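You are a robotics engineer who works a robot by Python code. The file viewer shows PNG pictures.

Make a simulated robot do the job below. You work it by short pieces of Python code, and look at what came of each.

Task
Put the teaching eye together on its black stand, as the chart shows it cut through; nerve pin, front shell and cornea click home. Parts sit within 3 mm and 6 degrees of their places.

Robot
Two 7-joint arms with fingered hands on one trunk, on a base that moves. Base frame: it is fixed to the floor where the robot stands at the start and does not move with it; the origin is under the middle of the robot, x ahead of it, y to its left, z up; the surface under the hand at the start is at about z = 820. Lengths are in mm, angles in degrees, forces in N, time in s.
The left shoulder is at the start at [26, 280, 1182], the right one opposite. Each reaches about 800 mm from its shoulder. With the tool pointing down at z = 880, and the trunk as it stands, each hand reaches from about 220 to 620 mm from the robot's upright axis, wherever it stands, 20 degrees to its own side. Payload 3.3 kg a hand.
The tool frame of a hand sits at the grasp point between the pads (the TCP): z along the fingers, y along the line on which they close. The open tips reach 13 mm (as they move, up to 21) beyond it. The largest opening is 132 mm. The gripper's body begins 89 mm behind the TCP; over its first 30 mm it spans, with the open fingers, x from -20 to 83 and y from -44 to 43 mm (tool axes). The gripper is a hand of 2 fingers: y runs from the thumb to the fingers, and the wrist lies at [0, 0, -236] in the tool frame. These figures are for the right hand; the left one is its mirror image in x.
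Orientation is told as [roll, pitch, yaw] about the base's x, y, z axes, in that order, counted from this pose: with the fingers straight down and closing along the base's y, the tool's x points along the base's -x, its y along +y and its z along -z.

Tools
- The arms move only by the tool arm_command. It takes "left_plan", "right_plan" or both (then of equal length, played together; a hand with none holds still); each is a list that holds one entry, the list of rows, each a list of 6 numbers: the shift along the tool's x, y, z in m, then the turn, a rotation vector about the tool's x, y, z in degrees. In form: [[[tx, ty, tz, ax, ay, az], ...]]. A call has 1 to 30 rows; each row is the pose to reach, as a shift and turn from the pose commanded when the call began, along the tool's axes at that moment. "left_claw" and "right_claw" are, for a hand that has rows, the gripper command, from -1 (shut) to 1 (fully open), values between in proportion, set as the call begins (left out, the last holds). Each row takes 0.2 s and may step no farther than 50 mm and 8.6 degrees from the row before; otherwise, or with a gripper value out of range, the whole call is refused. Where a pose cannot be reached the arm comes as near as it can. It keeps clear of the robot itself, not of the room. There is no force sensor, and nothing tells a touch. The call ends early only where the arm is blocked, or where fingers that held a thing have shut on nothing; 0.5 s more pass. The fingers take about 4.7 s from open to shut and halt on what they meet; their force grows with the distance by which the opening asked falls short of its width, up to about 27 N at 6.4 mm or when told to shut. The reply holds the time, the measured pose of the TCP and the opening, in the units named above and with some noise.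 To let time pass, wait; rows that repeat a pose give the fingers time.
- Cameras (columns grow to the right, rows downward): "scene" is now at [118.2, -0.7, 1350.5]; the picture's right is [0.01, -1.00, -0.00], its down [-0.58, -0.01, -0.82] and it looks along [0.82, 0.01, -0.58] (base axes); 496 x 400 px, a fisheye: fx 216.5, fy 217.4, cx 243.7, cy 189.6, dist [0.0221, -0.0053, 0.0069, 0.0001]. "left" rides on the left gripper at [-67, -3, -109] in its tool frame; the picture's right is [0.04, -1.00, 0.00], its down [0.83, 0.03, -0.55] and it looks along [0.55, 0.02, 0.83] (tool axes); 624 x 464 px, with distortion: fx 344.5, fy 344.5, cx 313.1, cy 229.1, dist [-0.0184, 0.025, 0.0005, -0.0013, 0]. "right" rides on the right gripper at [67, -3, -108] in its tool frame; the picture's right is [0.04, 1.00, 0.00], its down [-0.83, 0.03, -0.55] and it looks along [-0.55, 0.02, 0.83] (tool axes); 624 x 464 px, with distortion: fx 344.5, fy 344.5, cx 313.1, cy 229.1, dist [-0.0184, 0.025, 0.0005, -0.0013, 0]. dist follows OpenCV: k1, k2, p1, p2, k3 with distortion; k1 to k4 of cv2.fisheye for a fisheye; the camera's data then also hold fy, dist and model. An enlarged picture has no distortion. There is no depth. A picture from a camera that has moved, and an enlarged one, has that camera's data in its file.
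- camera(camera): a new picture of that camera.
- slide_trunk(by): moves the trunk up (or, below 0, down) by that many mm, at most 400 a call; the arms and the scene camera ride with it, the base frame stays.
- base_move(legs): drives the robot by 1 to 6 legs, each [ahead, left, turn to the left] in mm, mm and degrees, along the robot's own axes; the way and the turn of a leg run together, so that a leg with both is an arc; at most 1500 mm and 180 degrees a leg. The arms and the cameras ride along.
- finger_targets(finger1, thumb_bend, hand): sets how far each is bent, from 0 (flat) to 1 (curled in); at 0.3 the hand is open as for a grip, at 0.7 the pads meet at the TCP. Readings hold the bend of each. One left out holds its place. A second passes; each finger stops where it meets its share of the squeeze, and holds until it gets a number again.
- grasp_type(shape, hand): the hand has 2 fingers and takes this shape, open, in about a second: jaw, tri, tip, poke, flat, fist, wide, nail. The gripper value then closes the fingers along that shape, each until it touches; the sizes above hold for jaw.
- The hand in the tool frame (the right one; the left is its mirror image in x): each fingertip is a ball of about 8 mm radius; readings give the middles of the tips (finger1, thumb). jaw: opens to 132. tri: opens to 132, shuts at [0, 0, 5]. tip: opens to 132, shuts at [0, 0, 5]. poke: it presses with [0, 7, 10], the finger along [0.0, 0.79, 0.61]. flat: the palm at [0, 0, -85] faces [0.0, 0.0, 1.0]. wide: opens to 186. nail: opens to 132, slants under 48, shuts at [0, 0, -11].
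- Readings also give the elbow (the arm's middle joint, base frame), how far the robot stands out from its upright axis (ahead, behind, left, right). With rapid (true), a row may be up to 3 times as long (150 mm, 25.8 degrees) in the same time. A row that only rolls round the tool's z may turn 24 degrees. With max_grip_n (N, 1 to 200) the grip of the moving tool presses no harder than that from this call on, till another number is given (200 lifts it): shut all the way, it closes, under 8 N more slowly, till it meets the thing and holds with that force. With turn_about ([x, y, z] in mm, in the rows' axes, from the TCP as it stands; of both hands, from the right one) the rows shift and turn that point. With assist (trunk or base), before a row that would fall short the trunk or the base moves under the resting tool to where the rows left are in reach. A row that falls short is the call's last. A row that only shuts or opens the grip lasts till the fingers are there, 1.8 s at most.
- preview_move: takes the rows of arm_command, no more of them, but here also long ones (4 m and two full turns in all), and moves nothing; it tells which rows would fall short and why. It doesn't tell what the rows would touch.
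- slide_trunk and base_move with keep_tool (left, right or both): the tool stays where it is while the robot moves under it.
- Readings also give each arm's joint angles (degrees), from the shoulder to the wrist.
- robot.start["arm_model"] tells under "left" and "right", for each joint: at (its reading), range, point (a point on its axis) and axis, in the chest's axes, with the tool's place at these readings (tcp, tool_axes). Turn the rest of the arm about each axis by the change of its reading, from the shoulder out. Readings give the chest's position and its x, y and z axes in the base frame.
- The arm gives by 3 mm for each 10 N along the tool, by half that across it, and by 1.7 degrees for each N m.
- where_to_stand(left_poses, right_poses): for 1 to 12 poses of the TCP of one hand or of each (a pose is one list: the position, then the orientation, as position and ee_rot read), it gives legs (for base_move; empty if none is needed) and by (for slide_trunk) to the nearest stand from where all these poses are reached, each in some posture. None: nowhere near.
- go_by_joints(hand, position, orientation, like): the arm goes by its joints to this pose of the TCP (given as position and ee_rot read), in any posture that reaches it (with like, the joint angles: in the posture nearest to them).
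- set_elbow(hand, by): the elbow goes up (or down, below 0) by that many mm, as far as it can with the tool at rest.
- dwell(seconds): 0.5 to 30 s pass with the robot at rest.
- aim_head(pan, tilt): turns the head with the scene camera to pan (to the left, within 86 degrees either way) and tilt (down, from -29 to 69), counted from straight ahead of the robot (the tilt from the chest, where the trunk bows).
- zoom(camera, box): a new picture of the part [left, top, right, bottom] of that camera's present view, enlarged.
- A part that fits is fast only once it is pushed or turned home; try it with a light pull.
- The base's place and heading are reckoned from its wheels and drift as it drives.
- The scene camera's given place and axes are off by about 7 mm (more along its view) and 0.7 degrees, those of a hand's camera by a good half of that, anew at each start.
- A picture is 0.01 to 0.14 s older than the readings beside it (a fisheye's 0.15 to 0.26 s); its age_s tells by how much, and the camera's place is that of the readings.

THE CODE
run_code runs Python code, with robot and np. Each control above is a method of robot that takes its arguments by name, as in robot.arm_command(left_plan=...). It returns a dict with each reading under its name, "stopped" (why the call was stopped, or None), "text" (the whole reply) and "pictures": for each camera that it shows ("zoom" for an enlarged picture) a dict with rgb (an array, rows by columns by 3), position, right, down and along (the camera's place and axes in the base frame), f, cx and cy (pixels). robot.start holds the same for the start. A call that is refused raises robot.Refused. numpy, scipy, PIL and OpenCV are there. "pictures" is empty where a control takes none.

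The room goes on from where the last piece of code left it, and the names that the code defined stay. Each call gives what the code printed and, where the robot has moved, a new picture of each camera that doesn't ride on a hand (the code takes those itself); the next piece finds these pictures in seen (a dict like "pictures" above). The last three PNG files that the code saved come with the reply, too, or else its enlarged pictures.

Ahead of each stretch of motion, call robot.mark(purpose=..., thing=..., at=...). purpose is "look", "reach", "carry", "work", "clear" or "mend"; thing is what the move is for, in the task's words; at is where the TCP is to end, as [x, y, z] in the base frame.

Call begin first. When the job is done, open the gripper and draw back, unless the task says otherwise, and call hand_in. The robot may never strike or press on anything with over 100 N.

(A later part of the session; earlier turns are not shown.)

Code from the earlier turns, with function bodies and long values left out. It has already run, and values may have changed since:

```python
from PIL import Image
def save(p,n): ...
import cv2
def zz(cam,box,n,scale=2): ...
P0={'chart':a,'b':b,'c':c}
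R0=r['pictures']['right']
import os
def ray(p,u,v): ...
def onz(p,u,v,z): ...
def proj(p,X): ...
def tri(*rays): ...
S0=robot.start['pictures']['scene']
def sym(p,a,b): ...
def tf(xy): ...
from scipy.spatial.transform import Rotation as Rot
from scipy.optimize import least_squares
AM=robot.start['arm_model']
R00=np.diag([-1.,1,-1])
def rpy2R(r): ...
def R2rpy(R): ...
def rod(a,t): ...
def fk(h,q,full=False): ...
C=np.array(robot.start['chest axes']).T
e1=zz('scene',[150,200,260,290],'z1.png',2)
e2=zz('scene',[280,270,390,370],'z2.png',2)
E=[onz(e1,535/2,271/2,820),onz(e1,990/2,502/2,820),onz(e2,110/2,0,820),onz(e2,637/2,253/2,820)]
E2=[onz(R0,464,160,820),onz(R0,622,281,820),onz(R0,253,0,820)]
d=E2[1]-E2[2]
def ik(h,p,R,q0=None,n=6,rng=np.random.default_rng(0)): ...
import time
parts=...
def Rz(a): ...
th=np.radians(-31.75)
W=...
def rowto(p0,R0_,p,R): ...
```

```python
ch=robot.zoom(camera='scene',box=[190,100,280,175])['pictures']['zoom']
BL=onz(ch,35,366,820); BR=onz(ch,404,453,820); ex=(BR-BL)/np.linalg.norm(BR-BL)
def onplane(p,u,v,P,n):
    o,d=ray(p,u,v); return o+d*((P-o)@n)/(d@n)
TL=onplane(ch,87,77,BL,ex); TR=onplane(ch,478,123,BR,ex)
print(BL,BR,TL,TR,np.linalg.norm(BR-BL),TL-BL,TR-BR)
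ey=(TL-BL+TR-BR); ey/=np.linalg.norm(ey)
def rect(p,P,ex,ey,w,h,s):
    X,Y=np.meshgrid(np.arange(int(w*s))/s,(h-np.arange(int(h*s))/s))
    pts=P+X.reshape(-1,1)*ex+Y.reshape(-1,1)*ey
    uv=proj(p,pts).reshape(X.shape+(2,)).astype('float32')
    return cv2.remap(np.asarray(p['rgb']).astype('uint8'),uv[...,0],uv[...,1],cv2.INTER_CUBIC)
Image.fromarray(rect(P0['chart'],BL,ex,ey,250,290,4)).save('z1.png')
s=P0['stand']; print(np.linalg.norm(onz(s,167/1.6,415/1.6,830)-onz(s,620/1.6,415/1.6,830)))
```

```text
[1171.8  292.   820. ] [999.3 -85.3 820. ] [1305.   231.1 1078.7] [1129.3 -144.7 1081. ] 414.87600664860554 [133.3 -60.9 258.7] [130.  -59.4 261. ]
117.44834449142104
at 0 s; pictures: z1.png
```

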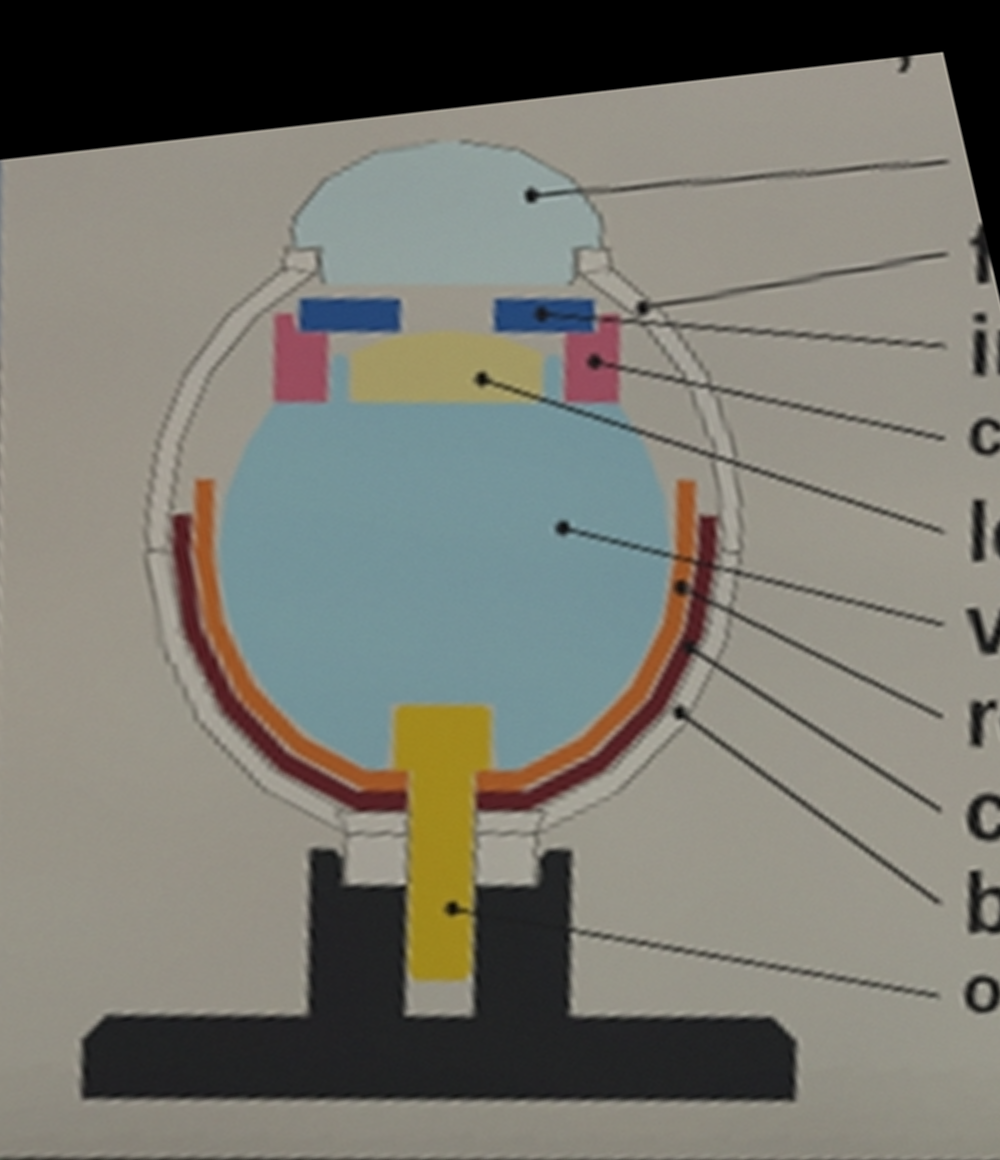

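```python
def Rtool(h,az,tilt):
    # az: direction (deg, base) in which the camera side of the hand faces; tilt>0 leans the fingertips toward az (camera comes over the TCP)
    R=Rot.from_euler('y',-tilt,degrees=True).as_matrix()@(R00 if h=='left' else Rz(180)@R00)
    return Rz(az)@R
def jac(h,q):
    m=AM[h]; R=np.eye(3); t=np.zeros(3); P=[];A=[]
    for i in range(7):
        a=np.array(m['axis'][i]); a=a/np.linalg.norm(a); p=np.array(m['point'][i])
        P.append(R@p+t);A.append(R@a)
        Ri=rod(a,np.radians(q[i]-m['at'][i])); t=R@(p-Ri@p)+t; R=R@Ri
    x=R@np.array(m['tcp'])+t; Rt=R@np.array(m['tool_axes']).T
    A=np.array(A);P=np.array(P)
    return x,Rt,np.vstack([np.cross(A,x-P).T,A.T*200]),P
def ikf(h,p,R,q,it=60,cen=0.):
    rg=np.array(AM[h]['range']); q=np.array(q,float); mid=rg.mean(1); hw=(rg[:,1]-rg[:,0])/2
    for k in range(it):
        x,Rt,J,P=jac(h,q); e=np.r_[p-x,Rot.from_matrix(R@Rt.T).as_rotvec()*200]
        if np.linalg.norm(e)<.3 and (cen==0 or k>it-10): break
        Ji=J.T@np.linalg.inv(J@J.T+100*np.eye(6)); dq=np.degrees(Ji@e)
        if cen and k<it-12: dq+=(np.eye(7)-np.linalg.pinv(J)@J)@(-cen*((q-mid)/hw)**5*100/hw)
        dq*=min(1,15/max(np.abs(dq).max(),1e-9)); q=np.clip(q+dq,rg[:,0]+1,rg[:,1]-1)
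    return np.linalg.norm(e),q,P
def sols(h,p,R,n=25):
    rg=np.array(AM[h]['range']); rng=np.random.default_rng(1); out=[]
    for k in range(n):
        e,q,P=ikf(h,p,R,rng.uniform(rg[:,0],rg[:,1]),it=70,cen=25)
        if e<1 and not any(np.abs(q-o[1]).max()<25 for o in out): out.append((np.minimum(q-rg[:,0],rg[:,1]-q).min(),q,P[3]))
    return sorted(out,key=lambda o:-o[0])
u0,v0,hd,dz=-185,480,20,0
def inchest(w):
    t=tf(w); q=Rz(-hd)@np.array([t[0]-u0,t[1]-v0,w[2]]); return q, C.T@(q-np.array([12.4,0,1181.6+dz]))
t0=time.time()
for h,n,az,tilt in [('right','back',-25,30),('right','cho',5,30),('right','stand',45,30),('right','stand',90,30),('right','stand',45,0),('right','stand',-90,0),('right','pin',0,0),('right','pin',-90,0),('left','ret',0,30),('left','stand',-55,30),('left','fs',-20,0),('left','stand',-20,0)]:
    q,pc=inchest(W[n]); print(h,n,az,tilt,q)
    for m,qq,el in sols(h,pc,C.T@Rtool(h,az,tilt),12)[:3]: print('    ',round(m),qq.round(),el.round())
print(time.time()-t0)
```

```text
right back -25 30 [ 503.9 -562.7  870. ]
     24 [ 96.   1. 108.  79.  56. -17. -54.] [ 306. -312.   24.]
     24 [ 35.  16.  38.  84. -31. -91. 104.] [ 195. -377. -209.]
     24 [ 35.  15.  26.  85.  21. -91.  64.] [ 197. -368. -211.]
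right cho 5 30 [ 645.2 -245.3  865. ]
     26 [ 52.   3.  -3.  58. -28. -76. 115.] [ 264. -292. -154.]
     1 [ 92. -22. 109.  50.  51.  -5. -36.] [ 296. -194.    3.]
right stand 45 30 [276.1 -86.1 900. ]
right stand 90 30 [276.1 -86.1 900. ]
right stand 45 0 [276.1 -86.1 900. ]
     23 [ 117.    3. -112.  121.  -59.   12. -108.] [ 280. -266.  126.]
right stand -90 0 [276.1 -86.1 900. ]
     23 [ 117.    3. -112.  121.  -60.   12.   27.] [ 281. -267.  125.]
right pin 0 0 [ 376.6 -407.4  865. ]
     12 [114. -11. 127. 104.  54.  14. -90.] [ 288. -247.  105.]
     11 [ -53.  136.   26.  104.  -49.   16. -129.] [ 204. -473.  113.]
right pin -90 0 [ 376.6 -407.4  865. ]
     13 [ 112.   55. -124.  101.  -71.    8.  -46.] [ 195. -503.   57.]
     13 [114. -10. 127. 104.  53.  14.  -1.] [ 288. -248.  106.]
     12 [-53. 135.  28. 104. -50.  15. -39.] [ 203. -475.  111.]
left ret 0 30 [552.9 301.4 865. ]
     21 [ 32.   1.  -1.  94.  16. -94.  75.] [ 194.  287. -232.]
     21 [ 32.  -2.  12.  93. -27. -94. 105.] [ 197.  278. -230.]
     1 [112. -22. 141.  93.  35. -11. -69.] [280. 189.  86.]
left stand -55 30 [276.1 -86.1 900. ]
left fs -20 0 [389.6 198.  850. ]
     22 [ 107.   20. -121.  101.  -62.    9. -121.] [290. 360.  70.]
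left stand -20 0 [276.1 -86.1 900. ]
2.2806615829467773
at 0 s; pictures: none, as the robot has not moved
```

```python
def best6(h,p,R,seeds=([60,40,-60,90,-40,-40,0],[100,30,-100,100,-60,10,0],[30,10,-10,90,-10,-70,0])):
    rg=np.array(AM[h]['range']); o=[]
    for s in seeds:
        for j7 in (-90,90):
            s=list(s); s[6]=j7
            e,q,P=ikf(h,p,R,s,it=70,cen=25)
            if e<1: o.append((np.minimum(q-rg[:,0],rg[:,1]-q).min(),q,P[3]))
    return sorted(o,key=lambda o:-o[0])[:1]
W['stand']=(692,-4,930); W['standhi']=(692,-4,1020)
for dz in (0,80,150):
  u0,v0,hd=-185,480,20
  print('dz',dz)
  for h,n,az,tilt in [('right','back',-25,30),('right','cho',5,30),('right','stand',45,30),('right','stand',90,30),('right','stand',135,30),('right','standhi',100,30),('right','stand',90,0),('right','standhi',90,0),('right','pin',0,0),('right','pin',45,30),('right','iris',0,0),('right','iris',45,30),('left','ret',0,30),('left','stand',-55,30),('left','stand',-90,30),('left','standhi',-90,30),('left','fs',-60,0),('left','fs',-60,30),('left','stand',-90,0),('left','standhi',-90,0)]:
    q,pc=inchest(W[n]); 
    print('  ',h,n,az,tilt,[(round(m),qq.round(),el.round()) for m,qq,el in best6(h,pc,C.T@Rtool(h,az,tilt))])
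```

```text
dz 0
   right back -25 30 [(27, array([  92.,   66., -101.,   79.,  -55.,  -16., -145.]), array([ 160., -533.,    1.]))]
   right cho 5 30 [(28, array([  94.,   17., -115.,   51.,  -47.,   -0., -144.]), array([ 303., -337.,   10.]))]
   right stand 45 30 []
   right stand 90 30 []
   right stand 135 30 [(26, array([ 104.,   27., -103.,  112.,  -58.,   30.,  136.]), array([ 282., -385.,   62.]))]
   right standhi 100 30 []
   right stand 90 0 [(20, array([ 124.,    4., -111.,  122.,  -57.,   17., -152.]), array([ 265., -271.,  155.]))]
   right standhi 90 0 [(18, array([ 138.,    8., -106.,  120.,  -57.,   35., -154.]), array([ 218., -290.,  213.]))]
   right pin 0 0 [(14, array([ 113.,   55., -125.,  101.,  -70.,    8., -136.]), array([ 195., -502.,   59.]))]
   right pin 45 30 [(14, array([ 41.,  84., -48., 110., -56.,   4., 158.]), array([  63., -566.,  -23.]))]
   right iris 0 0 [(21, array([ 101.,   -1., -125.,   60.,  -63.,   25., -115.]), array([ 304., -248.,   43.]))]
   right iris 45 30 [(12, array([  94.,   31., -112.,  100.,  -41.,  -13., -160.]), array([ 279., -406.,   11.]))]
   left ret 0 30 [(29, array([  94.,   39., -106.,   89.,  -55.,  -21., -133.]), array([258., 446.,  11.]))]
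   left stand -55 30 [(10, array([ 113.,  -13., -102.,  118.,  -58.,  -18., -105.]), array([274., 191., 105.]))]
   left stand -90 30 [(15, array([ 108.,    0., -104.,  112.,  -43.,   -2., -157.]), array([295., 255.,  84.]))]
   left standhi -90 30 [(22, array([ 122.,    3.,  -98.,  112.,  -44.,   12., -150.]), array([267., 267., 151.]))]
   left fs -60 0 [(13, array([ 109.,   19., -125.,  102.,  -58.,   11., -159.]), array([288., 355.,  80.]))]
   left fs -60 30 []
   left stand -90 0 []
   left standhi -90 0 []
dz 80
   right back -25 30 [(39, array([ 28.,  18.,  32.,  75., -23., -76., 103.]), array([ 165., -382., -228.]))]
   right cho 5 30 [(27, array([ 50.,   4., -10.,  46., -19., -61., 111.]), array([ 257., -294., -165.]))]
   right stand 45 30 [(1, array([   8.,   18.,  -55.,  143.,   33., -104.,   74.]), array([  71., -345., -278.]))]
   right stand 90 30 []
   right stand 135 30 [(26, array([  91.,   25., -105.,  106.,  -58.,   20.,  128.]), array([ 292., -377.,    2.]))]
   right standhi 100 30 []
   right stand 90 0 [(17, array([ 110.,    0., -117.,  118.,  -58.,    4., -155.]), array([ 295., -256.,   87.]))]
   right standhi 90 0 [(20, array([ 125.,    4., -111.,  122.,  -57.,   19., -152.]), array([ 260., -273.,  163.]))]
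   right pin 0 0 [(19, array([  94.,   54., -117.,   94.,  -65.,   -0., -141.]), array([ 208., -499.,    3.]))]
   right pin 45 30 [(26, array([ 19.,  75., -34., 101., -51.,  -1., 146.]), array([  69., -555.,  -77.]))]
   right iris 0 0 [(18, array([  86.,   -5., -119.,   44.,  -65.,   16., -126.]), array([ 303., -231.,  -31.]))]
   right iris 45 30 [(16, array([ 40.,  21., -38.,  84., -68., -43., 153.]), array([ 213., -368., -196.]))]
   left ret 0 30 [(30, array([  82.,   37., -106.,   81.,  -44.,  -25., -142.]), array([261., 436., -42.]))]
   left stand -55 30 [(15, array([  19.,   -8.,  -69.,  114.,   31., -100.,   78.]), array([ 120.,  215., -265.]))]
   left stand -90 30 [(6, array([  96.,   -2., -112.,  107.,  -39.,  -10., -166.]), array([306., 246.,  21.]))]
   left standhi -90 30 [(16, array([ 109.,    0., -104.,  112.,  -43.,   -1., -156.]), array([293., 256.,  92.]))]
   left fs -60 0 [(8, array([  96.,   17., -126.,   93.,  -55.,    2., -164.]), array([301., 346.,  16.]))]
   left fs -60 30 [(15, array([ 47.,  49., -63., 107., -58., -21., 157.]), array([ 178.,  486., -134.]))]
   left stand -90 0 []
   left standhi -90 0 []
dz 150
   right back -25 30 [(42, array([ 26.,  19.,  27.,  62., -16., -61., 100.]), array([ 157., -386., -232.]))]
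   right cho 5 30 [(10, array([ 58.,  -2.,  -0.,  12.,  -1., -38.,  87.]), array([ 279., -267., -127.]))]
   right stand 45 30 [(12, array([  72.,   25., -110.,  132.,  -56.,  -56., -135.]), array([ 276., -377.,  -92.]))]
   right stand 90 30 [(16, array([ 61.,  38., -86., 119., -57., -20., 156.]), array([ 232., -437., -117.]))]
   right stand 135 30 [(26, array([  80.,   23., -105.,   96.,  -58.,   14.,  118.]), array([ 290., -366.,  -53.]))]
   right standhi 100 30 [(6, array([ 85.,  38., -94., 126., -57.,  -2., 166.]), array([ 263., -434.,  -20.]))]
   right stand 90 0 [(10, array([  97.,   -1., -122.,  111.,  -59.,   -6., -162.]), array([ 307., -250.,   21.]))]
   right standhi 90 0 [(18, array([ 113.,    1., -116.,  120.,  -58.,    7., -154.]), array([ 289., -259.,  106.]))]
   right pin 0 0 [(25, array([  80.,   50., -113.,   83.,  -58.,   -4., -147.]), array([ 217., -486.,  -45.]))]
   right pin 45 30 [(34, array([ 13.,  64., -30.,  88., -50.,  -4., 133.]), array([  72., -533., -131.]))]
   right iris 0 0 [(13, array([ 41., -10., -14.,  46., -15., -86., 122.]), array([ 224., -221., -196.]))]
   right iris 45 30 [(32, array([ 26.,  10., -21.,  73., -52., -51., 117.]), array([ 168., -322., -245.]))]
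   left ret 0 30 [(31, array([ 25.,   8.,  -3.,  72., -17., -64., 110.]), array([ 163.,  320., -250.]))]
   left stand -55 30 [(17, array([  7.,  -6., -58., 107.,   3., -85.,  90.]), array([  68.,  226., -282.]))]
   left stand -90 30 [(9, array([ 57.,   3., -81.,  94., -65., -30., 163.]), array([ 265.,  268., -154.]))]
   left standhi -90 30 [(9, array([  99.,   -1., -110.,  108.,  -40.,   -9., -163.]), array([305., 249.,  36.]))]
   left fs -60 0 [(13, array([  16.,   -3.,  -15.,   87.,    7., -102.,   38.]), array([ 125.,  261., -270.]))]
   left fs -60 30 [(30, array([ 31.,  41., -50.,  94., -54., -24., 137.]), array([ 151.,  458., -191.]))]
   left stand -90 0 []
   left standhi -90 0 []
at 0 s; pictures: none, as the robot has not moved
```

```python
def bjac(h,Q):
    m=AM[h]; N=len(Q); R=np.tile(np.eye(3),(N,1,1)); t=np.zeros((N,3)); P=[];A=[]
    for i in range(7):
        a=np.array(m['axis'][i]); a=a/np.linalg.norm(a); p=np.array(m['point'][i])
        P.append(R@p+t);A.append(R@a)
        K=np.array([[0,-a[2],a[1]],[a[2],0,-a[0]],[-a[1],a[0],0]]); an=np.radians(Q[:,i]-m['at'][i])[:,None,None]
        Ri=np.eye(3)+np.sin(an)*K+(1-np.cos(an))*(K@K)
        t=np.einsum('nij,nj->ni',R,p-Ri@p)+t; R=R@Ri
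    x=R@np.array(m['tcp'])+t; Rt=R@np.array(m['tool_axes']).T
    A=np.stack(A,1);P=np.stack(P,1)
    J=np.concatenate([np.cross(A,x[:,None]-P),A*200],2).transpose(0,2,1)
    return x,Rt,J,P
def bik(h,p,R,Q,it=30,mg=1):
    rg=np.array(AM[h]['range']); Q=Q.copy()
    for k in range(it):
        x,Rt,J,P=bjac(h,Q); e=np.c_[p-x,Rot.from_matrix(R@Rt.transpose(0,2,1)).as_rotvec()*200]
        dq=np.degrees(np.einsum('nji,nj->ni',J,np.linalg.solve(J@J.transpose(0,2,1)+100*np.eye(6),e[...,None])[...,0]))
        dq*=np.minimum(1,25/np.maximum(np.abs(dq).max(1),1e-9))[:,None]
        if k<it-1: Q=np.clip(Q+dq,rg[:,0]+mg,rg[:,1]-mg)
    return np.linalg.norm(e,axis=1),Q,P
rng=np.random.default_rng(0)
SE=rng.uniform([0,-10,-135,40,-80,-100,-170],[140,90,30,125,20,50,170],(120,7))
def allsol(h,p,R):
    e,Q,P=bik(h,p,R,SE); rg=np.array(AM[h]['range']); ok=e<1
    return Q[ok],np.minimum(Q-rg[:,0],rg[:,1]-Q)[ok],P[ok]
t0=time.time()
for zt in (780,870,960):
  print('z',zt,'   cols y=0..-600; entries: margin elbow-out/elbow-down')
  for x in range(550,199,-50):
    s=''
    for y in range(0,-601,-60):
        Q,M,P=allsol('right',C.T@(np.array([x,y,zt])-[12.4,0,1181.6]),C.T@Rtool('right',-120,0))
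        m=M[:,:6].min(1); a=m[Q[:,5]>-45]; b=m[Q[:,5]<=-45]
        s+='%3s/%-3s'%(int(a.max()) if len(a) else '-',int(b.max()) if len(b) else '-')
    print(x,s)
print(time.time()-t0)
```

```text
z 780    cols y=0..-600; entries: margin elbow-out/elbow-down
550   -/-    -/-    -/-    -/16   -/23   -/25   -/26   -/-    -/-    -/-    -/-  
500   -/-    -/6   10/14  21/17  22/13  22/12  21/15  20/22   -/27   -/-    -/-  
450   -/-   10/6   22/6   22/3   24/2   24/2   23/3   22/5   22/9   20/24   -/26 
400   5/2   17/3   24/-   24/-   23/-   23/-   23/-   22/-   22/2   22/6   21/22 
350   9/2   19/-   23/-   23/-   21/-   22/-   23/-   21/-   22/-   22/1   22/6  
300  10/-   19/-   23/-   20/-   21/-   22/-   21/-   21/-   20/-   21/-   22/2  
250   9/-   17/-   23/-   16/-   12/-   12/-   15/-   20/-   23/-   24/-   25/-  
200   6/-   13/-   14/-    6/-    2/-    2/-    5/-   12/-   21/-   32/-   41/-  
z 870    cols y=0..-600; entries: margin elbow-out/elbow-down
550   -/-    -/-    -/11   -/17   -/15   -/18   -/18   -/19   -/9    -/-    -/-  
500   -/-    1/4   15/1   17/-   15/-   15/-   15/-   15/-   10/12   -/19   -/-  
450   -/-   13/-   17/-   18/-   19/-   20/-   17/-   15/-   15/-   13/-    -/19 
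400   7/-   17/-   24/-   22/-   20/-   18/-   17/-   15/-   14/-   13/-   12/-  
350  10/-   20/-   23/-   23/-   22/-   18/-   16/-   16/-   20/-   20/-   20/-  
300  11/-   21/-   24/-   17/-   14/-   13/-   15/-   22/-   27/-   25/-   20/-  
250  10/-   19/-   13/-    5/-    1/-    1/-    4/-   11/-   19/-   25/-   31/-  
200   6/-   15/-    3/-    -/-    -/-    -/-    -/-    1/-   11/-   24/-   30/-  
z 960    cols y=0..-600; entries: margin elbow-out/elbow-down
550   -/-    -/-    -/10   -/7    -/8    -/8    -/9    -/11   -/14   -/-    -/-  
500   -/-    1/4   13/-   10/-   13/-   10/-   11/-    6/-    4/1    -/8    -/-  
450   -/-   13/-   20/-   18/-   18/-   14/-   13/-   10/-    8/-    5/-    1/2  
400   7/-   19/-   24/-   22/-   19/-   16/-   13/-   10/-   15/-   18/-   12/-  
350  12/-   22/-   25/-   24/-   21/-   17/-   12/-   16/-   19/-   19/-   20/-  
300  13/-   23/-   22/-   15/-   11/-   10/-   14/-   20/-   23/-   22/-   23/-  
250  12/-   21/-   11/-    3/-    -/-    -/-    1/-    8/-   18/-   22/-   33/-  
200  10/-   12/-    1/-    -/-    -/-    -/-    -/-    -/-    8/-   21/-   21/-  
6.0114171504974365
at 0 s; pictures: none, as the robot has not moved
```

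```python
print('sunglass chart corner',tf(onz(S0,406,220,820)))
robot.mark(purpose='reach',thing='back shell',at=[600,-500,1028])
r=robot.base_move(legs=[[398,98,-9.6]]); print(r['text']); ST=r
```

```text
sunglass chart corner [428.2 -92.8]
time_s: 3.3
left_position: [808.7, 142.7, 1042.3]
left_ee_rot: [0.2, 0.1, -10.1]
left_finger_gap: 131.9
left_shape: jaw
left_bend: [0.3, 0.3]
left_fingertips: [[0.1, 74.0, 5.4], [-0.5, -74.8, 5.4]]
left_joint angles: [128.7, 14.1, -106.1, 96.2, -80.0, 34.8, -100.0]
left_elbow: [724.7, 341.1, 1349.0]
right_position: [597.7, -497.5, 1028.4]
right_ee_rot: [0.1, 0.2, -10.1]
right_finger_gap: 131.8
right_shape: jaw
right_bend: [0.3, 0.3]
right_fingertips: [[-0.3, 73.4, 5.1], [-0.5, -73.7, 5.5]]
right_joint angles: [-2.8, 134.8, -7.9, 108.5, -60.5, 37.7, 27.4]
right_elbow: [390.9, -429.3, 1379.7]
trunk travel left (down, up): [-464.0, 297.0]
robot x, y, heading: [407.1, 66.7, -9.7]
stands out: [474.0, 311.0, 384.0, 607.0]
chest position: [417.8, 63.0, 1181.2]
chest axes: [[0.9839, -0.1755, -0.0332], [0.1757, 0.9844, 0.0016], [0.0324, -0.0074, 0.9994]]
head pan, tilt: [0.9, 35.0]
at 3 s; pictures: scene
```

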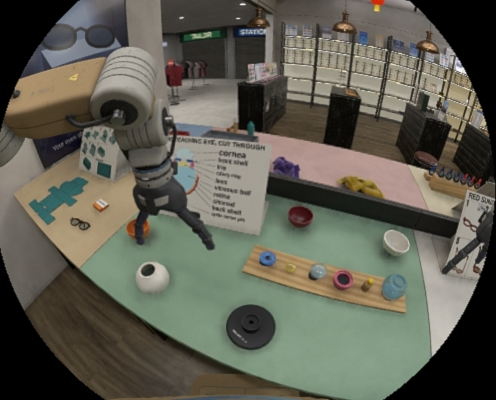

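```python
def Z(cam,box): return robot.zoom(camera=cam,box=[int(round(b)) for b in box])['pictures']['zoom']
SZ={'scene':(496,400),'left':(624,464),'right':(624,464)}
def zat(cam,X,rad,base=None):
    base=base or robot.camera(camera=cam)['pictures'][cam]
    X=np.array(X,float); d=X-base['position']; d/=np.linalg.norm(d)
    a=np.cross(d,base['down']); a/=np.linalg.norm(a); b=np.cross(d,a)
    t=np.linspace(0,6.283,24)[:,None]
    uv=proj(base,X+rad*(np.cos(t)*a+np.sin(t)*b)); lo=np.maximum(uv.min(0),0); hi=np.minimum(uv.max(0),SZ[cam])
    p=Z(cam,[lo[0],lo[1],hi[0],hi[1]]); p['cam']=cam; return p
def tile(ims,n,cols=2,s=1):
    ims=[np.asarray(i['rgb'] if isinstance(i,dict) else i).astype('uint8') for i in ims]
    H=max(i.shape[0] for i in ims); Wd=max(i.shape[1] for i in ims); rows=(len(ims)+cols-1)//cols
    out=np.zeros((H*rows,Wd*min(cols,len(ims)),3),'uint8')
    for k,i in enumerate(ims): out[k//cols*H:k//cols*H+i.shape[0],k%cols*Wd:k%cols*Wd+i.shape[1]]=i
    if s!=1: out=cv2.resize(out,None,fx=s,fy=s,interpolation=cv2.INTER_CUBIC)
    Image.fromarray(out).save(n)
S1=seen['scene']
W['stand']=(692,-4,840)
rad={'stand':70,'fs':65,'ret':65,'cho':65,'back':70,'ball':65,'pin':45,'cil':45,'cor':45,'lens':45,'iris':45}
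P1={n:zat('scene',(W[n][0],W[n][1],W[n][2]-(15 if n in('ret','cho','back') else 0)),rad[n],S1) for n in rad}
for n in P1: print(n,{k:v for k,v in P1[n].items() if k in('f','cx','cy','along','position')})
tile([P1[n] for n in ('stand','fs','ret','cho')],'a.png'); tile([P1[n] for n in ('back','ball','pin','cil')],'b.png'); tile([P1[n] for n in ('cor','lens','iris')]+[robot.camera(camera='right')['pictures']['right']],'c.png')
```

```text
stand {'position': array([ 525.8,   44.4, 1350.4]), 'along': array([ 0.8, -0.1, -0.6]), 'f': 1188.7, 'cx': 183.4, 'cy': -650.6}
fs {'position': array([ 525.8,   44.4, 1350.4]), 'along': array([ 0.8, -0.1, -0.6]), 'f': 1659.2, 'cx': 1072.1, 'cy': -514.6}
ret {'position': array([ 525.8,   44.4, 1350.4]), 'along': array([ 0.8, -0.1, -0.6]), 'f': 1850.3, 'cx': 1235.5, 'cy': -152.7}
cho {'position': array([ 525.8,   44.4, 1350.4]), 'along': array([ 0.8, -0.1, -0.6]), 'f': 1850.3, 'cx': -262.7, 'cy': -14.7}
back {'position': array([ 525.8,   44.4, 1350.4]), 'along': array([ 0.8, -0.1, -0.6]), 'f': 1440.2, 'cx': -1008.9, 'cy': -220.5}
ball {'position': array([ 525.8,   44.4, 1350.4]), 'along': array([ 0.8, -0.1, -0.6]), 'f': 1024.2, 'cx': -730.1, 'cy': -389.0}
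pin {'position': array([ 525.8,   44.4, 1350.4]), 'along': array([ 0.8, -0.1, -0.6]), 'f': 1850.3, 'cx': -1085.4, 'cy': -704.3}
cil {'position': array([ 525.8,   44.4, 1350.4]), 'along': array([ 0.8, -0.1, -0.6]), 'f': 1850.3, 'cx': -749.6, 'cy': -643.9}
cor {'position': array([ 525.8,   44.4, 1350.4]), 'along': array([ 0.8, -0.1, -0.6]), 'f': 1850.3, 'cx': -478.9, 'cy': -528.5}
lens {'position': array([ 525.8,   44.4, 1350.4]), 'along': array([ 0.8, -0.1, -0.6]), 'f': 1850.3, 'cx': -196.4, 'cy': -477.3}
iris {'position': array([ 525.8,   44.4, 1350.4]), 'along': array([ 0.8, -0.1, -0.6]), 'f': 1850.3, 'cx': 19.8, 'cy': -374.9}
at 3 s; pictures: a.png, b.png, c.png
```

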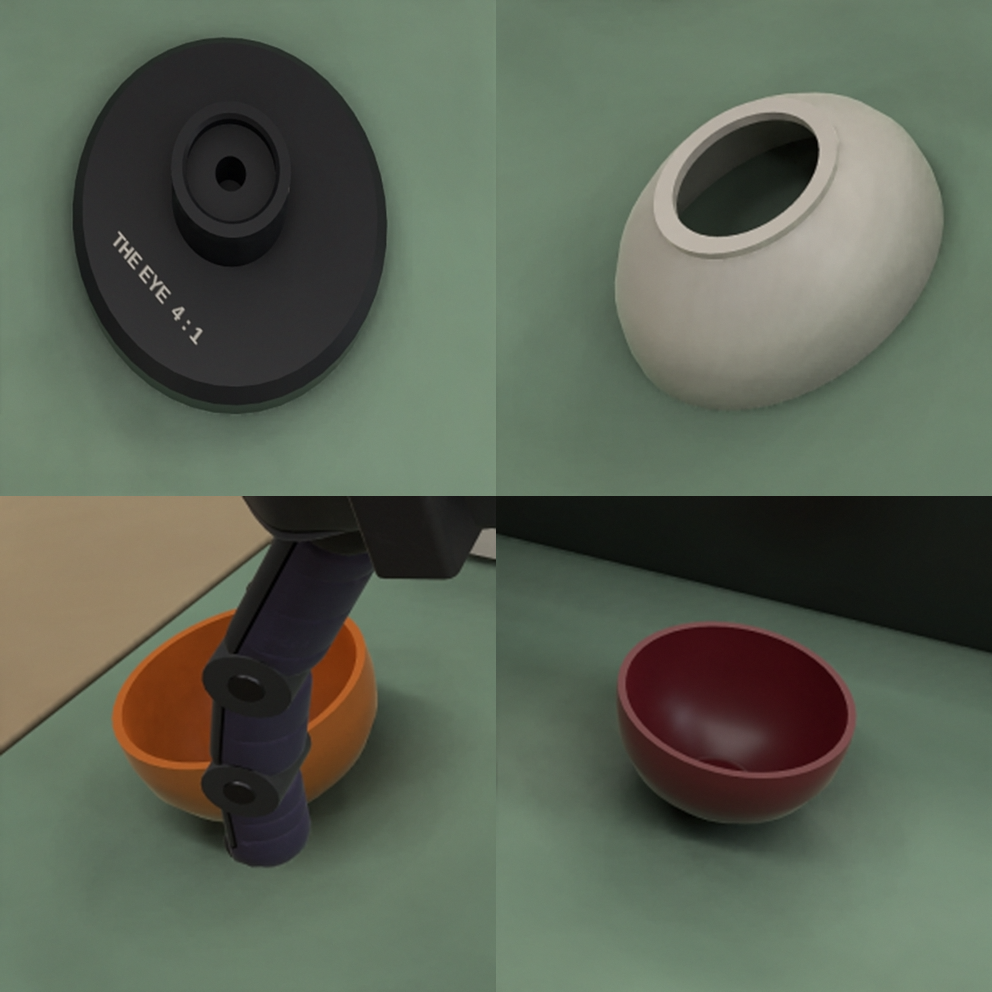

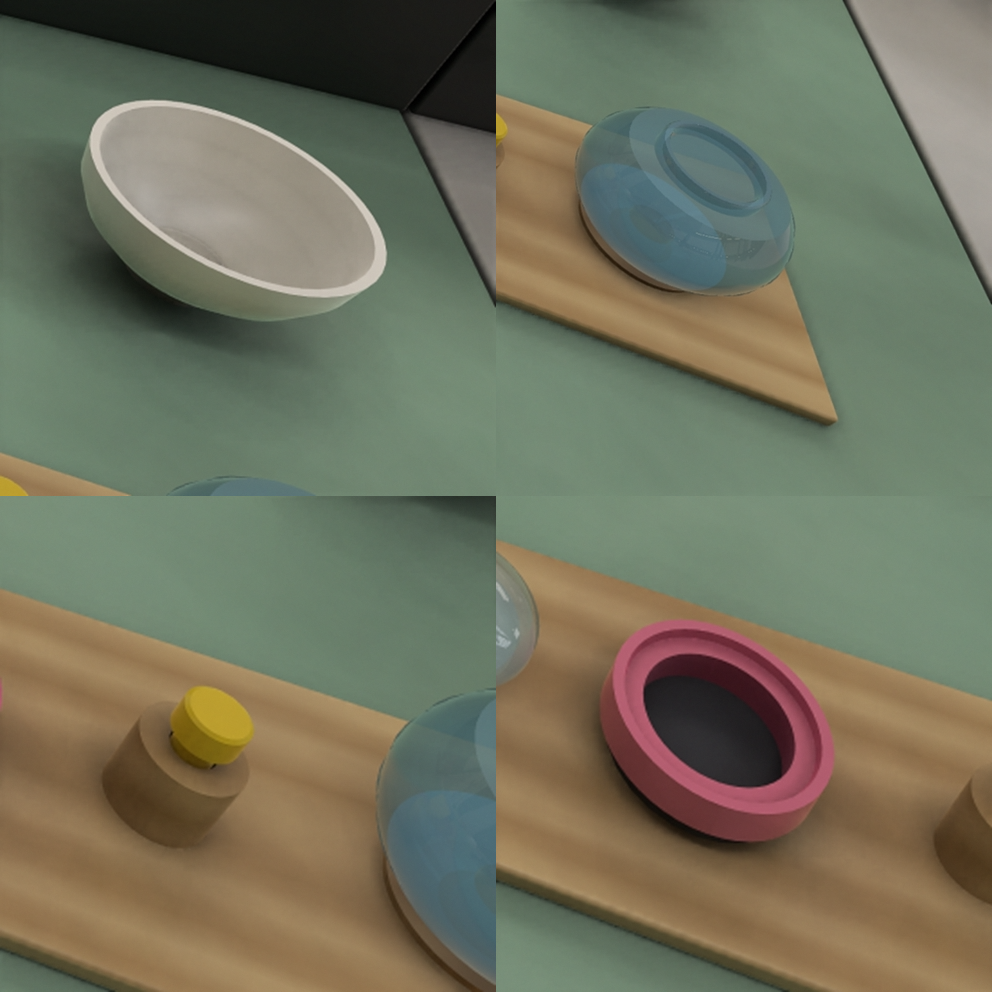

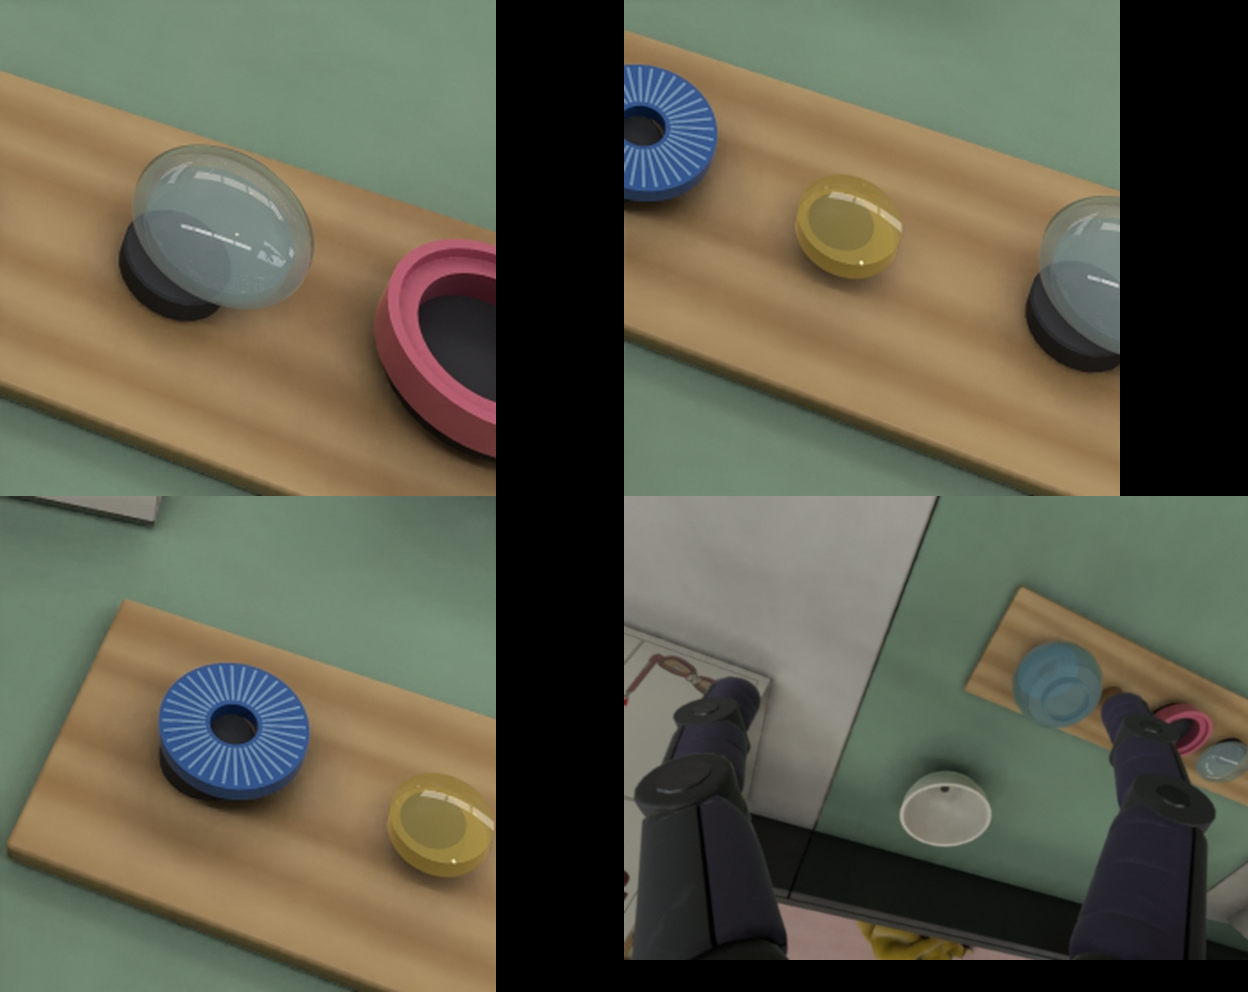

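```python
from scipy.ndimage import map_coordinates, gaussian_filter
def basis(n):
    n=np.array(n,float); n/=np.linalg.norm(n); a=np.cross([0,1,0],n); a/=np.linalg.norm(a); return a,np.cross(n,a),n
def circ(c,r,n=(0,0,1),N=180):
    a,b,n=basis(n); t=np.arange(N)[:,None]*2*np.pi/N
    return np.array(c,float)+r*(np.cos(t)*a+np.sin(t)*b)
def rays(p,uv):
    uv=np.array(uv,float)
    if p.get('dist') is not None: return np.array([ray(p,*q)[1] for q in uv])
    d=((uv[:,:1]-p['cx'])/p['f'])*p['right']+((uv[:,1:]-p['cy'])/p.get('fy',p['f']))*p['down']+p['along']
    return d/np.linalg.norm(d,axis=1)[:,None]
def cres(p,D,c,r,n=(0,0,1)):
    n=np.array(n,float); n=n/np.linalg.norm(n); o=np.array(p['position'],float)
    X=o+D*(((c-o)@n)/(D@n))[:,None]; return np.linalg.norm(X-c,axis=1)-r
def edges(p,c,r,n=(0,0,1),win=5,thr=2.5,N=180,pol=None,mask=None):
    if 'g' not in p: p['g']=gaussian_filter(np.asarray(p['rgb'],float),(1,1,0))
    g=p['g']; uv=proj(p,circ(c,r,n,N)); t=np.roll(uv,-1,0)-np.roll(uv,1,0); t/=np.linalg.norm(t,axis=1)[:,None]; nn=np.c_[t[:,1],-t[:,0]]
    nn*=np.sign(((uv-uv.mean(0))*nn).sum(1))[:,None]
    s=np.arange(-win-1,win+1.01,.25); S=uv[:,None]+s[None,:,None]*nn[:,None]
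    V=np.stack([sum(map_coordinates(g[...,k],[S[...,1]+j*t[:,1:],S[...,0]+j*t[:,:1]],order=1,mode='nearest') for j in(-1,0,1))/3 for k in range(3)],-1)
    dV=V[:,8:]-V[:,:-8]; G=np.linalg.norm(dV,axis=2)/2 if pol is None else dV@(np.array(pol,float)/np.linalg.norm(pol))/2
    ss=s[4:-4]; k=G.argmax(1); H,Wd=g.shape[:2]
    ok=(G.max(1)>thr)&(k>0)&(k<len(ss)-1)&(uv[:,0]>win+2)&(uv[:,0]<Wd-win-3)&(uv[:,1]>win+2)&(uv[:,1]<H-win-3)
    E=uv+ss[k][:,None]*nn
    if mask is not None: ok&=mask(E)
    return E[ok]
def fitpts(p,uv,z,r=None,n=(0,0,1)):
    D=rays(p,uv); o=np.array(p['position']); X=o+D*((z-o[2])/D[:,2])[:,None]
    A=np.c_[2*X[:,:2],np.ones(len(X))]; s=np.linalg.lstsq(A,(X[:,:2]**2).sum(1),rcond=None)[0]
    x0=[s[0],s[1],np.sqrt(s[2]+s[0]**2+s[1]**2)]
    s=least_squares(lambda x:cres(p,D,np.r_[x[:2],z],x[2],n),x0,loss='cauchy',f_scale=.15)
    c=np.r_[s.x[:2],z]; rr=s.x[2]
    if r is not None: c=o+(c-o)*r/rr; rr=r
    return c,rr,s.fun
def refine(p,c,rr,n=(0,0,1),wins=(3,2,2),pol=None,mask=None,thr=2.5):
    c=np.array(c,float); z=c[2]
    for w in wins:
        E=edges(p,c,rr,n,w,pol=pol,mask=mask,thr=thr); D=rays(p,E)
        s=least_squares(lambda x:cres(p,D,np.r_[x[:2],z],x[2],n),[c[0],c[1],rr],loss='cauchy',f_scale=.1*w)
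        c=np.r_[s.x[:2],z]; rr=s.x[2]
    ok=np.abs(s.fun)<.4
    return dict(c=c,r=rr,E=E[ok],rms=np.sqrt((s.fun[ok]**2).mean()),p=p,n=n)
def getc(p,uv,z,off=(0,0),s=1,**k):
    c,rr,_=fitpts(p,np.array(uv,float)/s-off,z); return refine(p,c,rr,**k)
def draw(p,fs,s=1):
    im=np.asarray(p['rgb']).astype('uint8').copy()
    if s!=1: im=cv2.resize(im,None,fx=s,fy=s,interpolation=cv2.INTER_CUBIC)
    for f in fs:
        if isinstance(f,dict):
            for e in f['E']: cv2.circle(im,(int(round((e[0]+.5)*s-.5)),int(round((e[1]+.5)*s-.5))),1,(0,255,0),-1)
        else:
            for e in proj(p,circ(*f,N=72) if len(f)==3 else circ(f[0],f[1],N=72)):
                if np.abs(e).max()<5000: cv2.circle(im,(int(round((e[0]+.5)*s-.5)),int(round((e[1]+.5)*s-.5))),1,(255,0,255),-1)
    return im
def sh(n,f): print(n,np.round(f['c'],2).tolist(),'r %.2f n %d rms %.2f'%(f['r'],len(f['E']),f['rms']))
F={}
F['st_top']=getc(P1['stand'],[(230,99),(171,168),(291,170),(231,238)],862,thr=1)
F['st_hole']=getc(P1['stand'],[(230,156),(215,173),(246,173),(231,190)],856,thr=1)
F['st_base']=getc(P1['stand'],[(73,210),(386,230),(110,95),(335,100)],830,mask=lambda E:(E[:,1]<260)&(E[:,1]>60))
F['fs_in']=getc(P1['fs'],[(677,208),(705,237),(819,140),(785,113),(780,208)],871,off=(496,0))
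F['cho']=getc(P1['cho'],[(618,683),(700,623),(856,718),(760,778),(810,658)],869.6,off=(496,496))
F['cho_in']=getc(P1['cho'],[(626,683),(700,629),(848,718),(760,771),(805,662)],869.6,off=(496,496))
F['back']=getc(P1['back'],[(90,145),(160,100),(386,255),(320,297),(200,265),(290,142)],876.4)
F['back_in']=getc(P1['back'],[(101,145),(160,107),(375,252),(320,290),(200,256),(290,151)],876.4)
F['cil_in']=getc(P1['cil'],[(643,695),(690,654),(795,745),(750,787),(680,762)],848,off=(496,496))
F['iris']=getc(P1['iris'],[(160,718),(230,664),(309,730),(240,789)],842,off=(0,496))
F['pin']=getc(P1['pin'],[(182,705),(205,687),(254,730),(230,747)],873,off=(0,496))
F['ret']=getc(P1['ret'],[(113,728),(150,657),(225,612),(365,655),(340,715),(170,772)],872.4,off=(0,496),mask=lambda E:(E[:,0]<200)|((E[:,0]>330)&(E[:,1]>135)))
for n in F: sh(n,F[n])
R1=robot.camera(camera='right')['pictures']['right']
Hb=zat('right',F['back']['c']-[0,0,10],68,R1); Hball=zat('right',W['ball'],62,R1); Hc=zat('right',W['cil'],55,R1)
tile([draw(P1['stand'],[F['st_top'],F['st_hole'],F['st_base']]),draw(P1['back'],[F['back'],F['back_in']]),draw(P1['cho'],[F['cho'],F['cho_in']]),draw(P1['ret'],[F['ret']])],'a.png')
tile([Hb,Hball,Hc],'b.png')
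```

```text
st_top [701.4, -0.64, 862.0] r 21.58 n 179 rms 0.06
st_hole [701.38, -0.62, 856.0] r 5.57 n 180 rms 0.04
st_base [698.36, -0.39, 830.0] r 58.55 n 18 rms 0.21
fs_in [867.17, 252.84, 871.0] r 21.46 n 176 rms 0.06
cho [1024.75, -232.84, 869.6] r 45.02 n 180 rms 0.10
cho_in [1024.74, -232.83, 869.6] r 41.95 n 180 rms 0.08
back [820.77, -512.6, 876.4] r 49.06 n 179 rms 0.09
back_in [820.76, -512.61, 876.4] r 45.51 n 180 rms 0.09
cil_in [764.31, -272.04, 848.0] r 19.72 n 180 rms 0.03
iris [889.26, -84.55, 842.0] r 24.48 n 180 rms 0.07
pin [724.07, -333.01, 873.0] r 7.87 n 174 rms 0.07
ret [1046.52, 319.61, 872.4] r 41.32 n 101 rms 0.08
at 3 s; pictures: a.png, b.png
```

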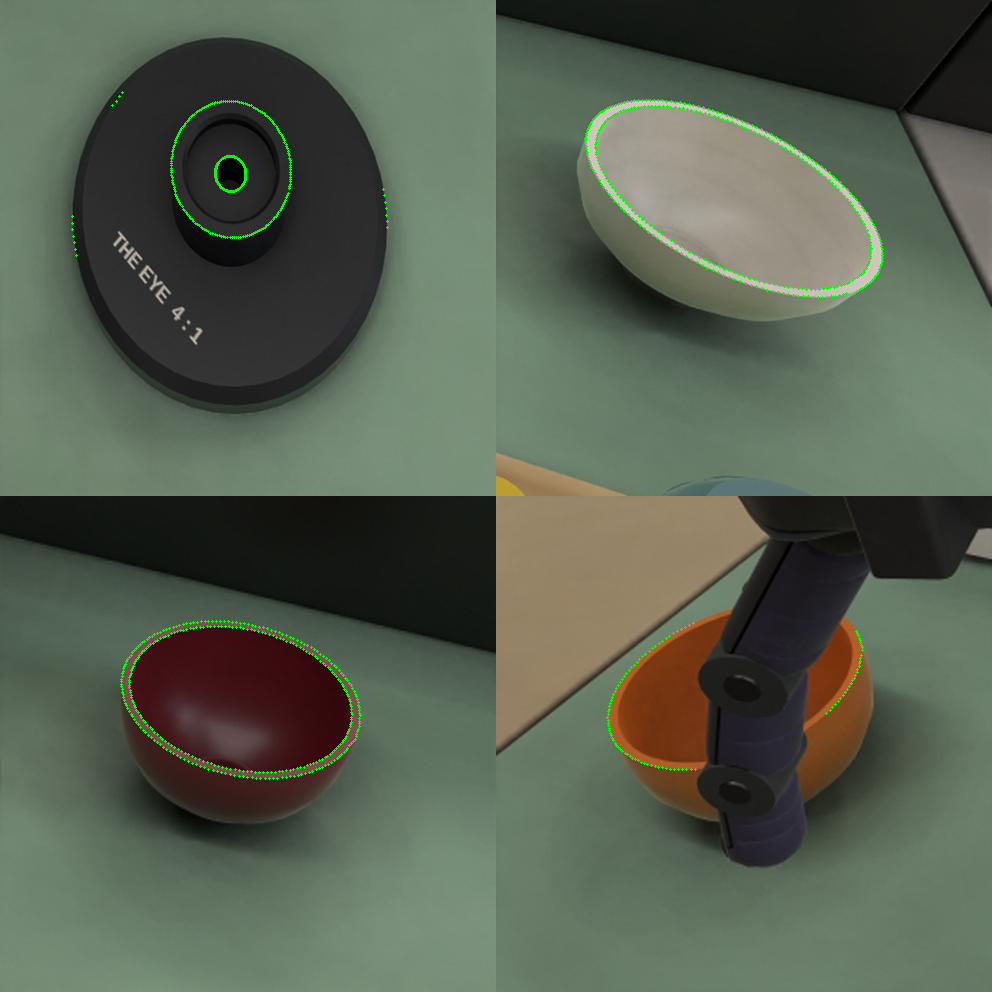

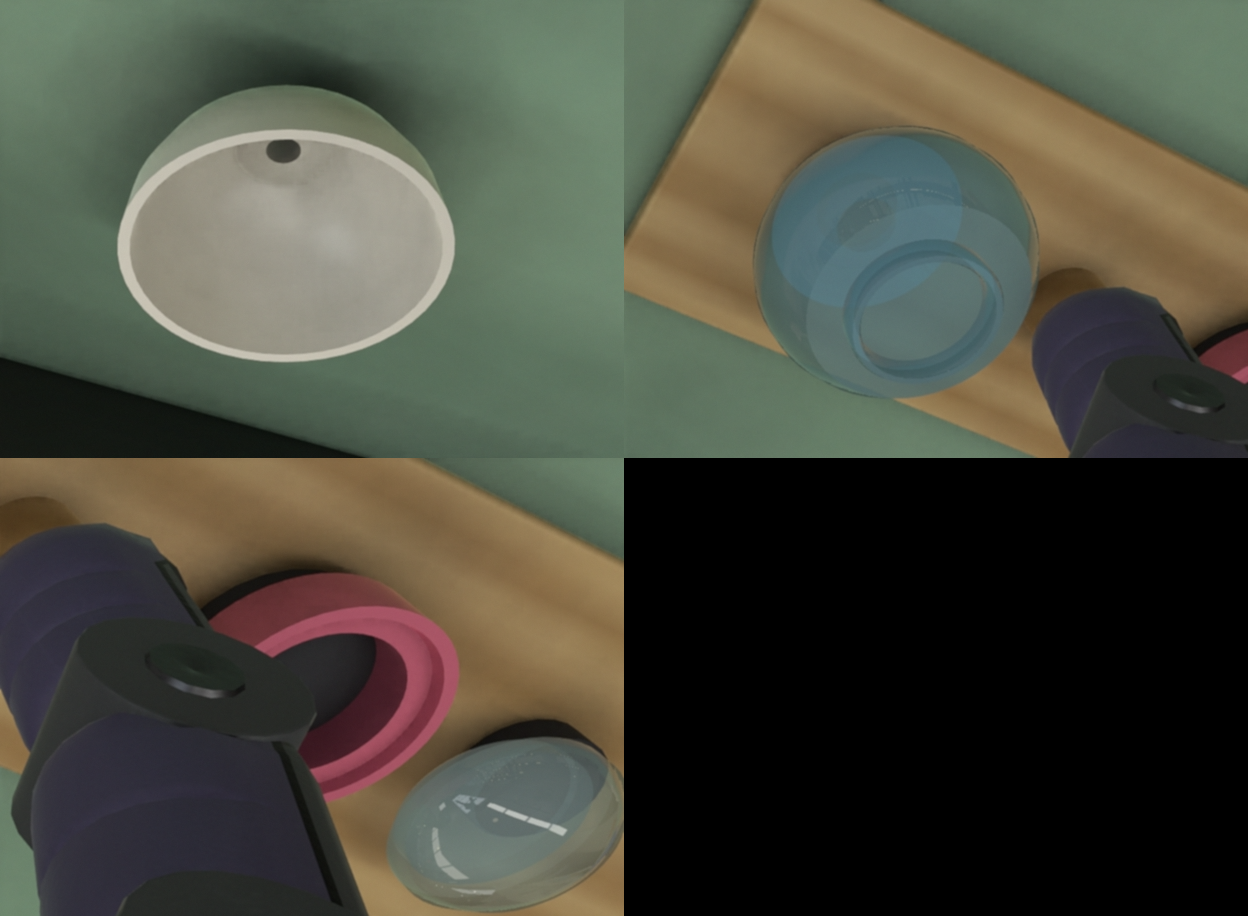

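```python
fb=getc(Hb,[(117,247),(285,129),(455,245),(285,362),(165,168),(405,325)],876.4); sh('back hand',fb)
print(tri((Hb['position'],(fb['c']-Hb['position'])/np.linalg.norm(fb['c']-Hb['position'])),(S1['position'],(F['back']['c']-S1['position'])/np.linalg.norm(F['back']['c']-S1['position']))))
OBS=[]  # (name, fit, hand, tcp pos, tcp R)
def pose(h,st=None):
    st=st or ST; return np.array(st[h+'_position'],float),rpy2R(st[h+'_ee_rot'])
def chest(st=None):
    st=st or ST; return np.array(st['chest position']),np.array(st['chest axes']).T
def solw(h,p,R):
    c0,Cc=chest(); return allsol(h,Cc.T@(np.array(p)-c0),Cc.T@R)
def showsol(h,p,R,lab=''):
    Q,M,P=solw(h,p,R); m=M.min(1); s=lab
    for fam in (Q[:,5]>-45,Q[:,5]<=-45):
      for sg in (Q[:,6]<0,Q[:,6]>=0):
        if (fam&sg).any(): k=np.where(fam&sg)[0][m[fam&sg].argmax()]; s+=' | %d %s'%(m[k],Q[k].round().astype(int).tolist())
    print(s)
for az in (-70,-55,-40,-25):
    for z in (950,880): showsol('right',[816,-510,z],Rtool('right',az,30),'back %d %d'%(az,z))
for az in (0,20,40,60,80):
    for z in (970,915): showsol('right',[700,0,z],Rtool('right',az,30),'stand %d %d'%(az,z))
for az in (-20,-10,0,10):
    for z in (950,875): showsol('right',[1025,-235,z],Rtool('right',az,30),'cho %d %d'%(az,z))
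r=robot.camera(camera='right'); print(r['text']); print(r.keys())
```

```text
back hand [823.95, -520.34, 876.4] r 50.37 n 178 rms 0.12
(array([ 825.7, -520. ,  872.1]), [np.float64(2.11388937558254), np.float64(2.113889375582407)])
back -70 950 | 11 [120, 37, -135, 81, -71, -4, -80] | 1 [81, -17, 60, 77, 83, -14, 7] | 1 [43, 26, -6, 91, 3, -114, 139]
back -70 880 | 15 [107, 39, -129, 78, -68, -12, -81] | 2 [88, -21, 93, 82, 55, -3, 1] | 5 [45, 16, 20, 75, -76, -110, -165] | 11 [35, 25, -6, 88, 1, -103, 144]
back -55 950 | 15 [121, 46, -132, 89, -68, -10, -96] | 4 [39, 22, 5, 97, -1, -110, 121]
back -55 880 | 20 [107, 48, -125, 86, -63, -18, -98] | 15 [31, 22, 4, 93, 2, -100, 122]
back -40 950 | 19 [121, 56, -126, 93, -64, -12, -116] | 6 [37, 18, 14, 99, 3, -109, 97]
back -40 880 | 24 [102, 58, -114, 90, -60, -21, -120] | 17 [29, 15, 16, 96, 1, -97, 99]
back -25 950 | 22 [121, 62, -125, 94, -59, -8, -136] | 6 [40, 12, 26, 99, 1, -109, 75]
back -25 880 | 31 [102, 64, -114, 91, -53, -16, -141] | 17 [33, 8, 29, 96, -1, -98, 75]
stand 0 970 | 7 [131, -15, -100, 128, -72, -4, -46]
stand 0 915 | 3 [116, -19, -104, 126, -80, -15, -45]
stand 20 970 | 9 [121, -4, -97, 134, -73, -13, -70]
stand 20 915 | 11 [116, -9, -107, 132, -69, -24, -69]
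stand 40 970 | 8 [110, 9, -90, 135, -73, -15, -102]
stand 40 915 | 10 [100, 8, -97, 133, -72, -26, -106]
stand 60 970 | 12 [104, 19, -87, 131, -66, -8, -137]
stand 60 915 | 14 [94, 19, -91, 130, -65, -18, -143]
stand 80 970 | 12 [136, 10, -135, 125, -10, 9, -157]
stand 80 915 | 9 [126, 8, -138, 123, -9, 1, -162]
cho -20 950 | 15 [102, -7, -132, 28, -56, 19, -123] | 3 [89, -20, 34, 8, 61, -38, 46] | 21 [70, -2, -18, 44, -35, -82, 148]
cho -20 875 | 12 [91, -10, -134, 19, -51, 17, -124] | 4 [81, -19, 31, 8, 51, -35, 54] | 22 [65, -1, -26, 39, -29, -70, 148]
cho -10 950 | 23 [103, 0, -121, 36, -56, 12, -136] | 1 [86, -22, 42, 22, 65, -39, 23] | 23 [72, 1, -15, 42, -48, -76, 149]
cho -10 875 | 22 [93, -1, -119, 30, -50, 7, -139] | 1 [77, 3, -50, 27, -53, -44, 171] | 25 [66, 2, -24, 39, -39, -65, 146]
cho 0 950 | 26 [103, 5, -121, 41, -52, 14, -144] | 7 [85, 5, -43, 26, -65, -44, 165] | 25 [75, 3, -16, 37, -56, -68, 146]
cho 0 875 | 26 [94, 4, -120, 36, -45, 10, -146] | 15 [75, 6, -41, 29, -53, -45, 156] | 27 [69, 4, -26, 35, -47, -57, 143]
cho 10 950 | 21 [104, 7, -125, 42, -45, 21, -150] | 17 [87, 5, -40, 19, -64, -39, 150] | 26 [75, 3, -10, 33, -56, -67, 131]
cho 10 875 | 19 [95, 6, -125, 38, -39, 17, -152] | 21 [76, 6, -35, 23, -53, -42, 140] | 27 [70, 5, -20, 30, -48, -55, 129]
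taken
dict_keys(['stopped', 'text', 'taken', 'pictures'])
at 3 s; pictures: none, as the robot has not moved
```

```python
def prev(h,poses):
    p0,R0_=pose(h); r=robot.preview_move(**{h+'_plan':[[rowto(p0,R0_,p,R) for p,R in poses]]}); return r['text'].split('\n')[0]
for az in (30,45,60,75):
    R=Rtool('right',az,30)
    print(az,robot.where_to_stand(right_poses=[[700,0,z]+list(R2rpy(R)) for z in (970,915)])['text'].replace('\n',' '),prev('right',[([700,0,915],R)]))
for az in (-50,-65,-80,-95):
    R=Rtool('left',az,30)
    print(az,prev('left',[([700,0,1000],R),([700,0,925],R)]))
c0,Cc=chest(); qa=np.array(ST['right_joint angles']); qb=np.array([112,58,-115,93,-64,-12,-118])
for s in np.linspace(0,1,9):
    p,R,pts=fk('right',qa+(qb-qa)*s,True); w=Cc@p+c0; print(s,w,tf(w),(Cc@R)[:,2].round(2).tolist())
```

```text
30 legs: [] by: 0.0 right hand would fall short: row 1 (row 1: joint 2, 4, 7 at its end (1 is at the shoulder); short by 198.0 mm and 54.0 degrees; another posture of the arm reaches the last pose; with assist the robot looks for a place from which the rows are in reach)
45 legs: [] by: 0.0 right hand would fall short: row 1 (row 1: joint 2, 7 at its end (1 is at the shoulder); short by 173.0 mm and 42.0 degrees; another posture of the arm reaches the last pose; with assist the robot looks for a place from which the rows are in reach)
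60 legs: [] by: 0.0 right hand would fall short: row 1 (row 1: joint 7 at its end (1 is at the shoulder); short by 143.0 mm and 31.0 degrees; another posture of the arm reaches the last pose; with assist the robot looks for a place from which the rows are in reach)
75 legs: [] by: -100.0 right hand would fall short: row 1 (row 1: joint 2, 7 at its end (1 is at the shoulder); short by 97.0 mm and 18.0 degrees; another posture of the arm reaches the last pose; with assist the robot looks for a place from which the rows are in reach)
-50 every row is in reach
-65 every row is in reach
-80 every row is in reach
-95 every row is in reach
0.0 [ 593.3 -495.7 1028.9] [278.7  23.4] [0.0, 0.0, -1.0]
0.125 [ 575.  -533.1 1006. ] [282.8 -18. ] [0.14, 0.03, -0.99]
0.25 [ 571.8 -545.7  964.4] [286.7 -30.4] [0.24, 0.07, -0.97]
0.375 [ 590.5 -536.7  918. ] [297.8 -12.9] [0.3, 0.12, -0.95]
0.5 [ 628.1 -513.3  880.2] [317.6  26.8] [0.33, 0.16, -0.93]
0.625 [ 677.  -485.9  859.4] [344.7  75.8] [0.34, 0.16, -0.93]
0.75 [ 729.4 -465.8  859.4] [378.6 120.5] [0.34, 0.11, -0.93]
0.875 [ 780.7 -462.5  882.7] [420.5 150.3] [0.37, -0.02, -0.93]
1.0 [ 827.9 -480.5  934.5] [470.2 159.8] [0.42, -0.22, -0.88]
at 3 s; pictures: scene
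```

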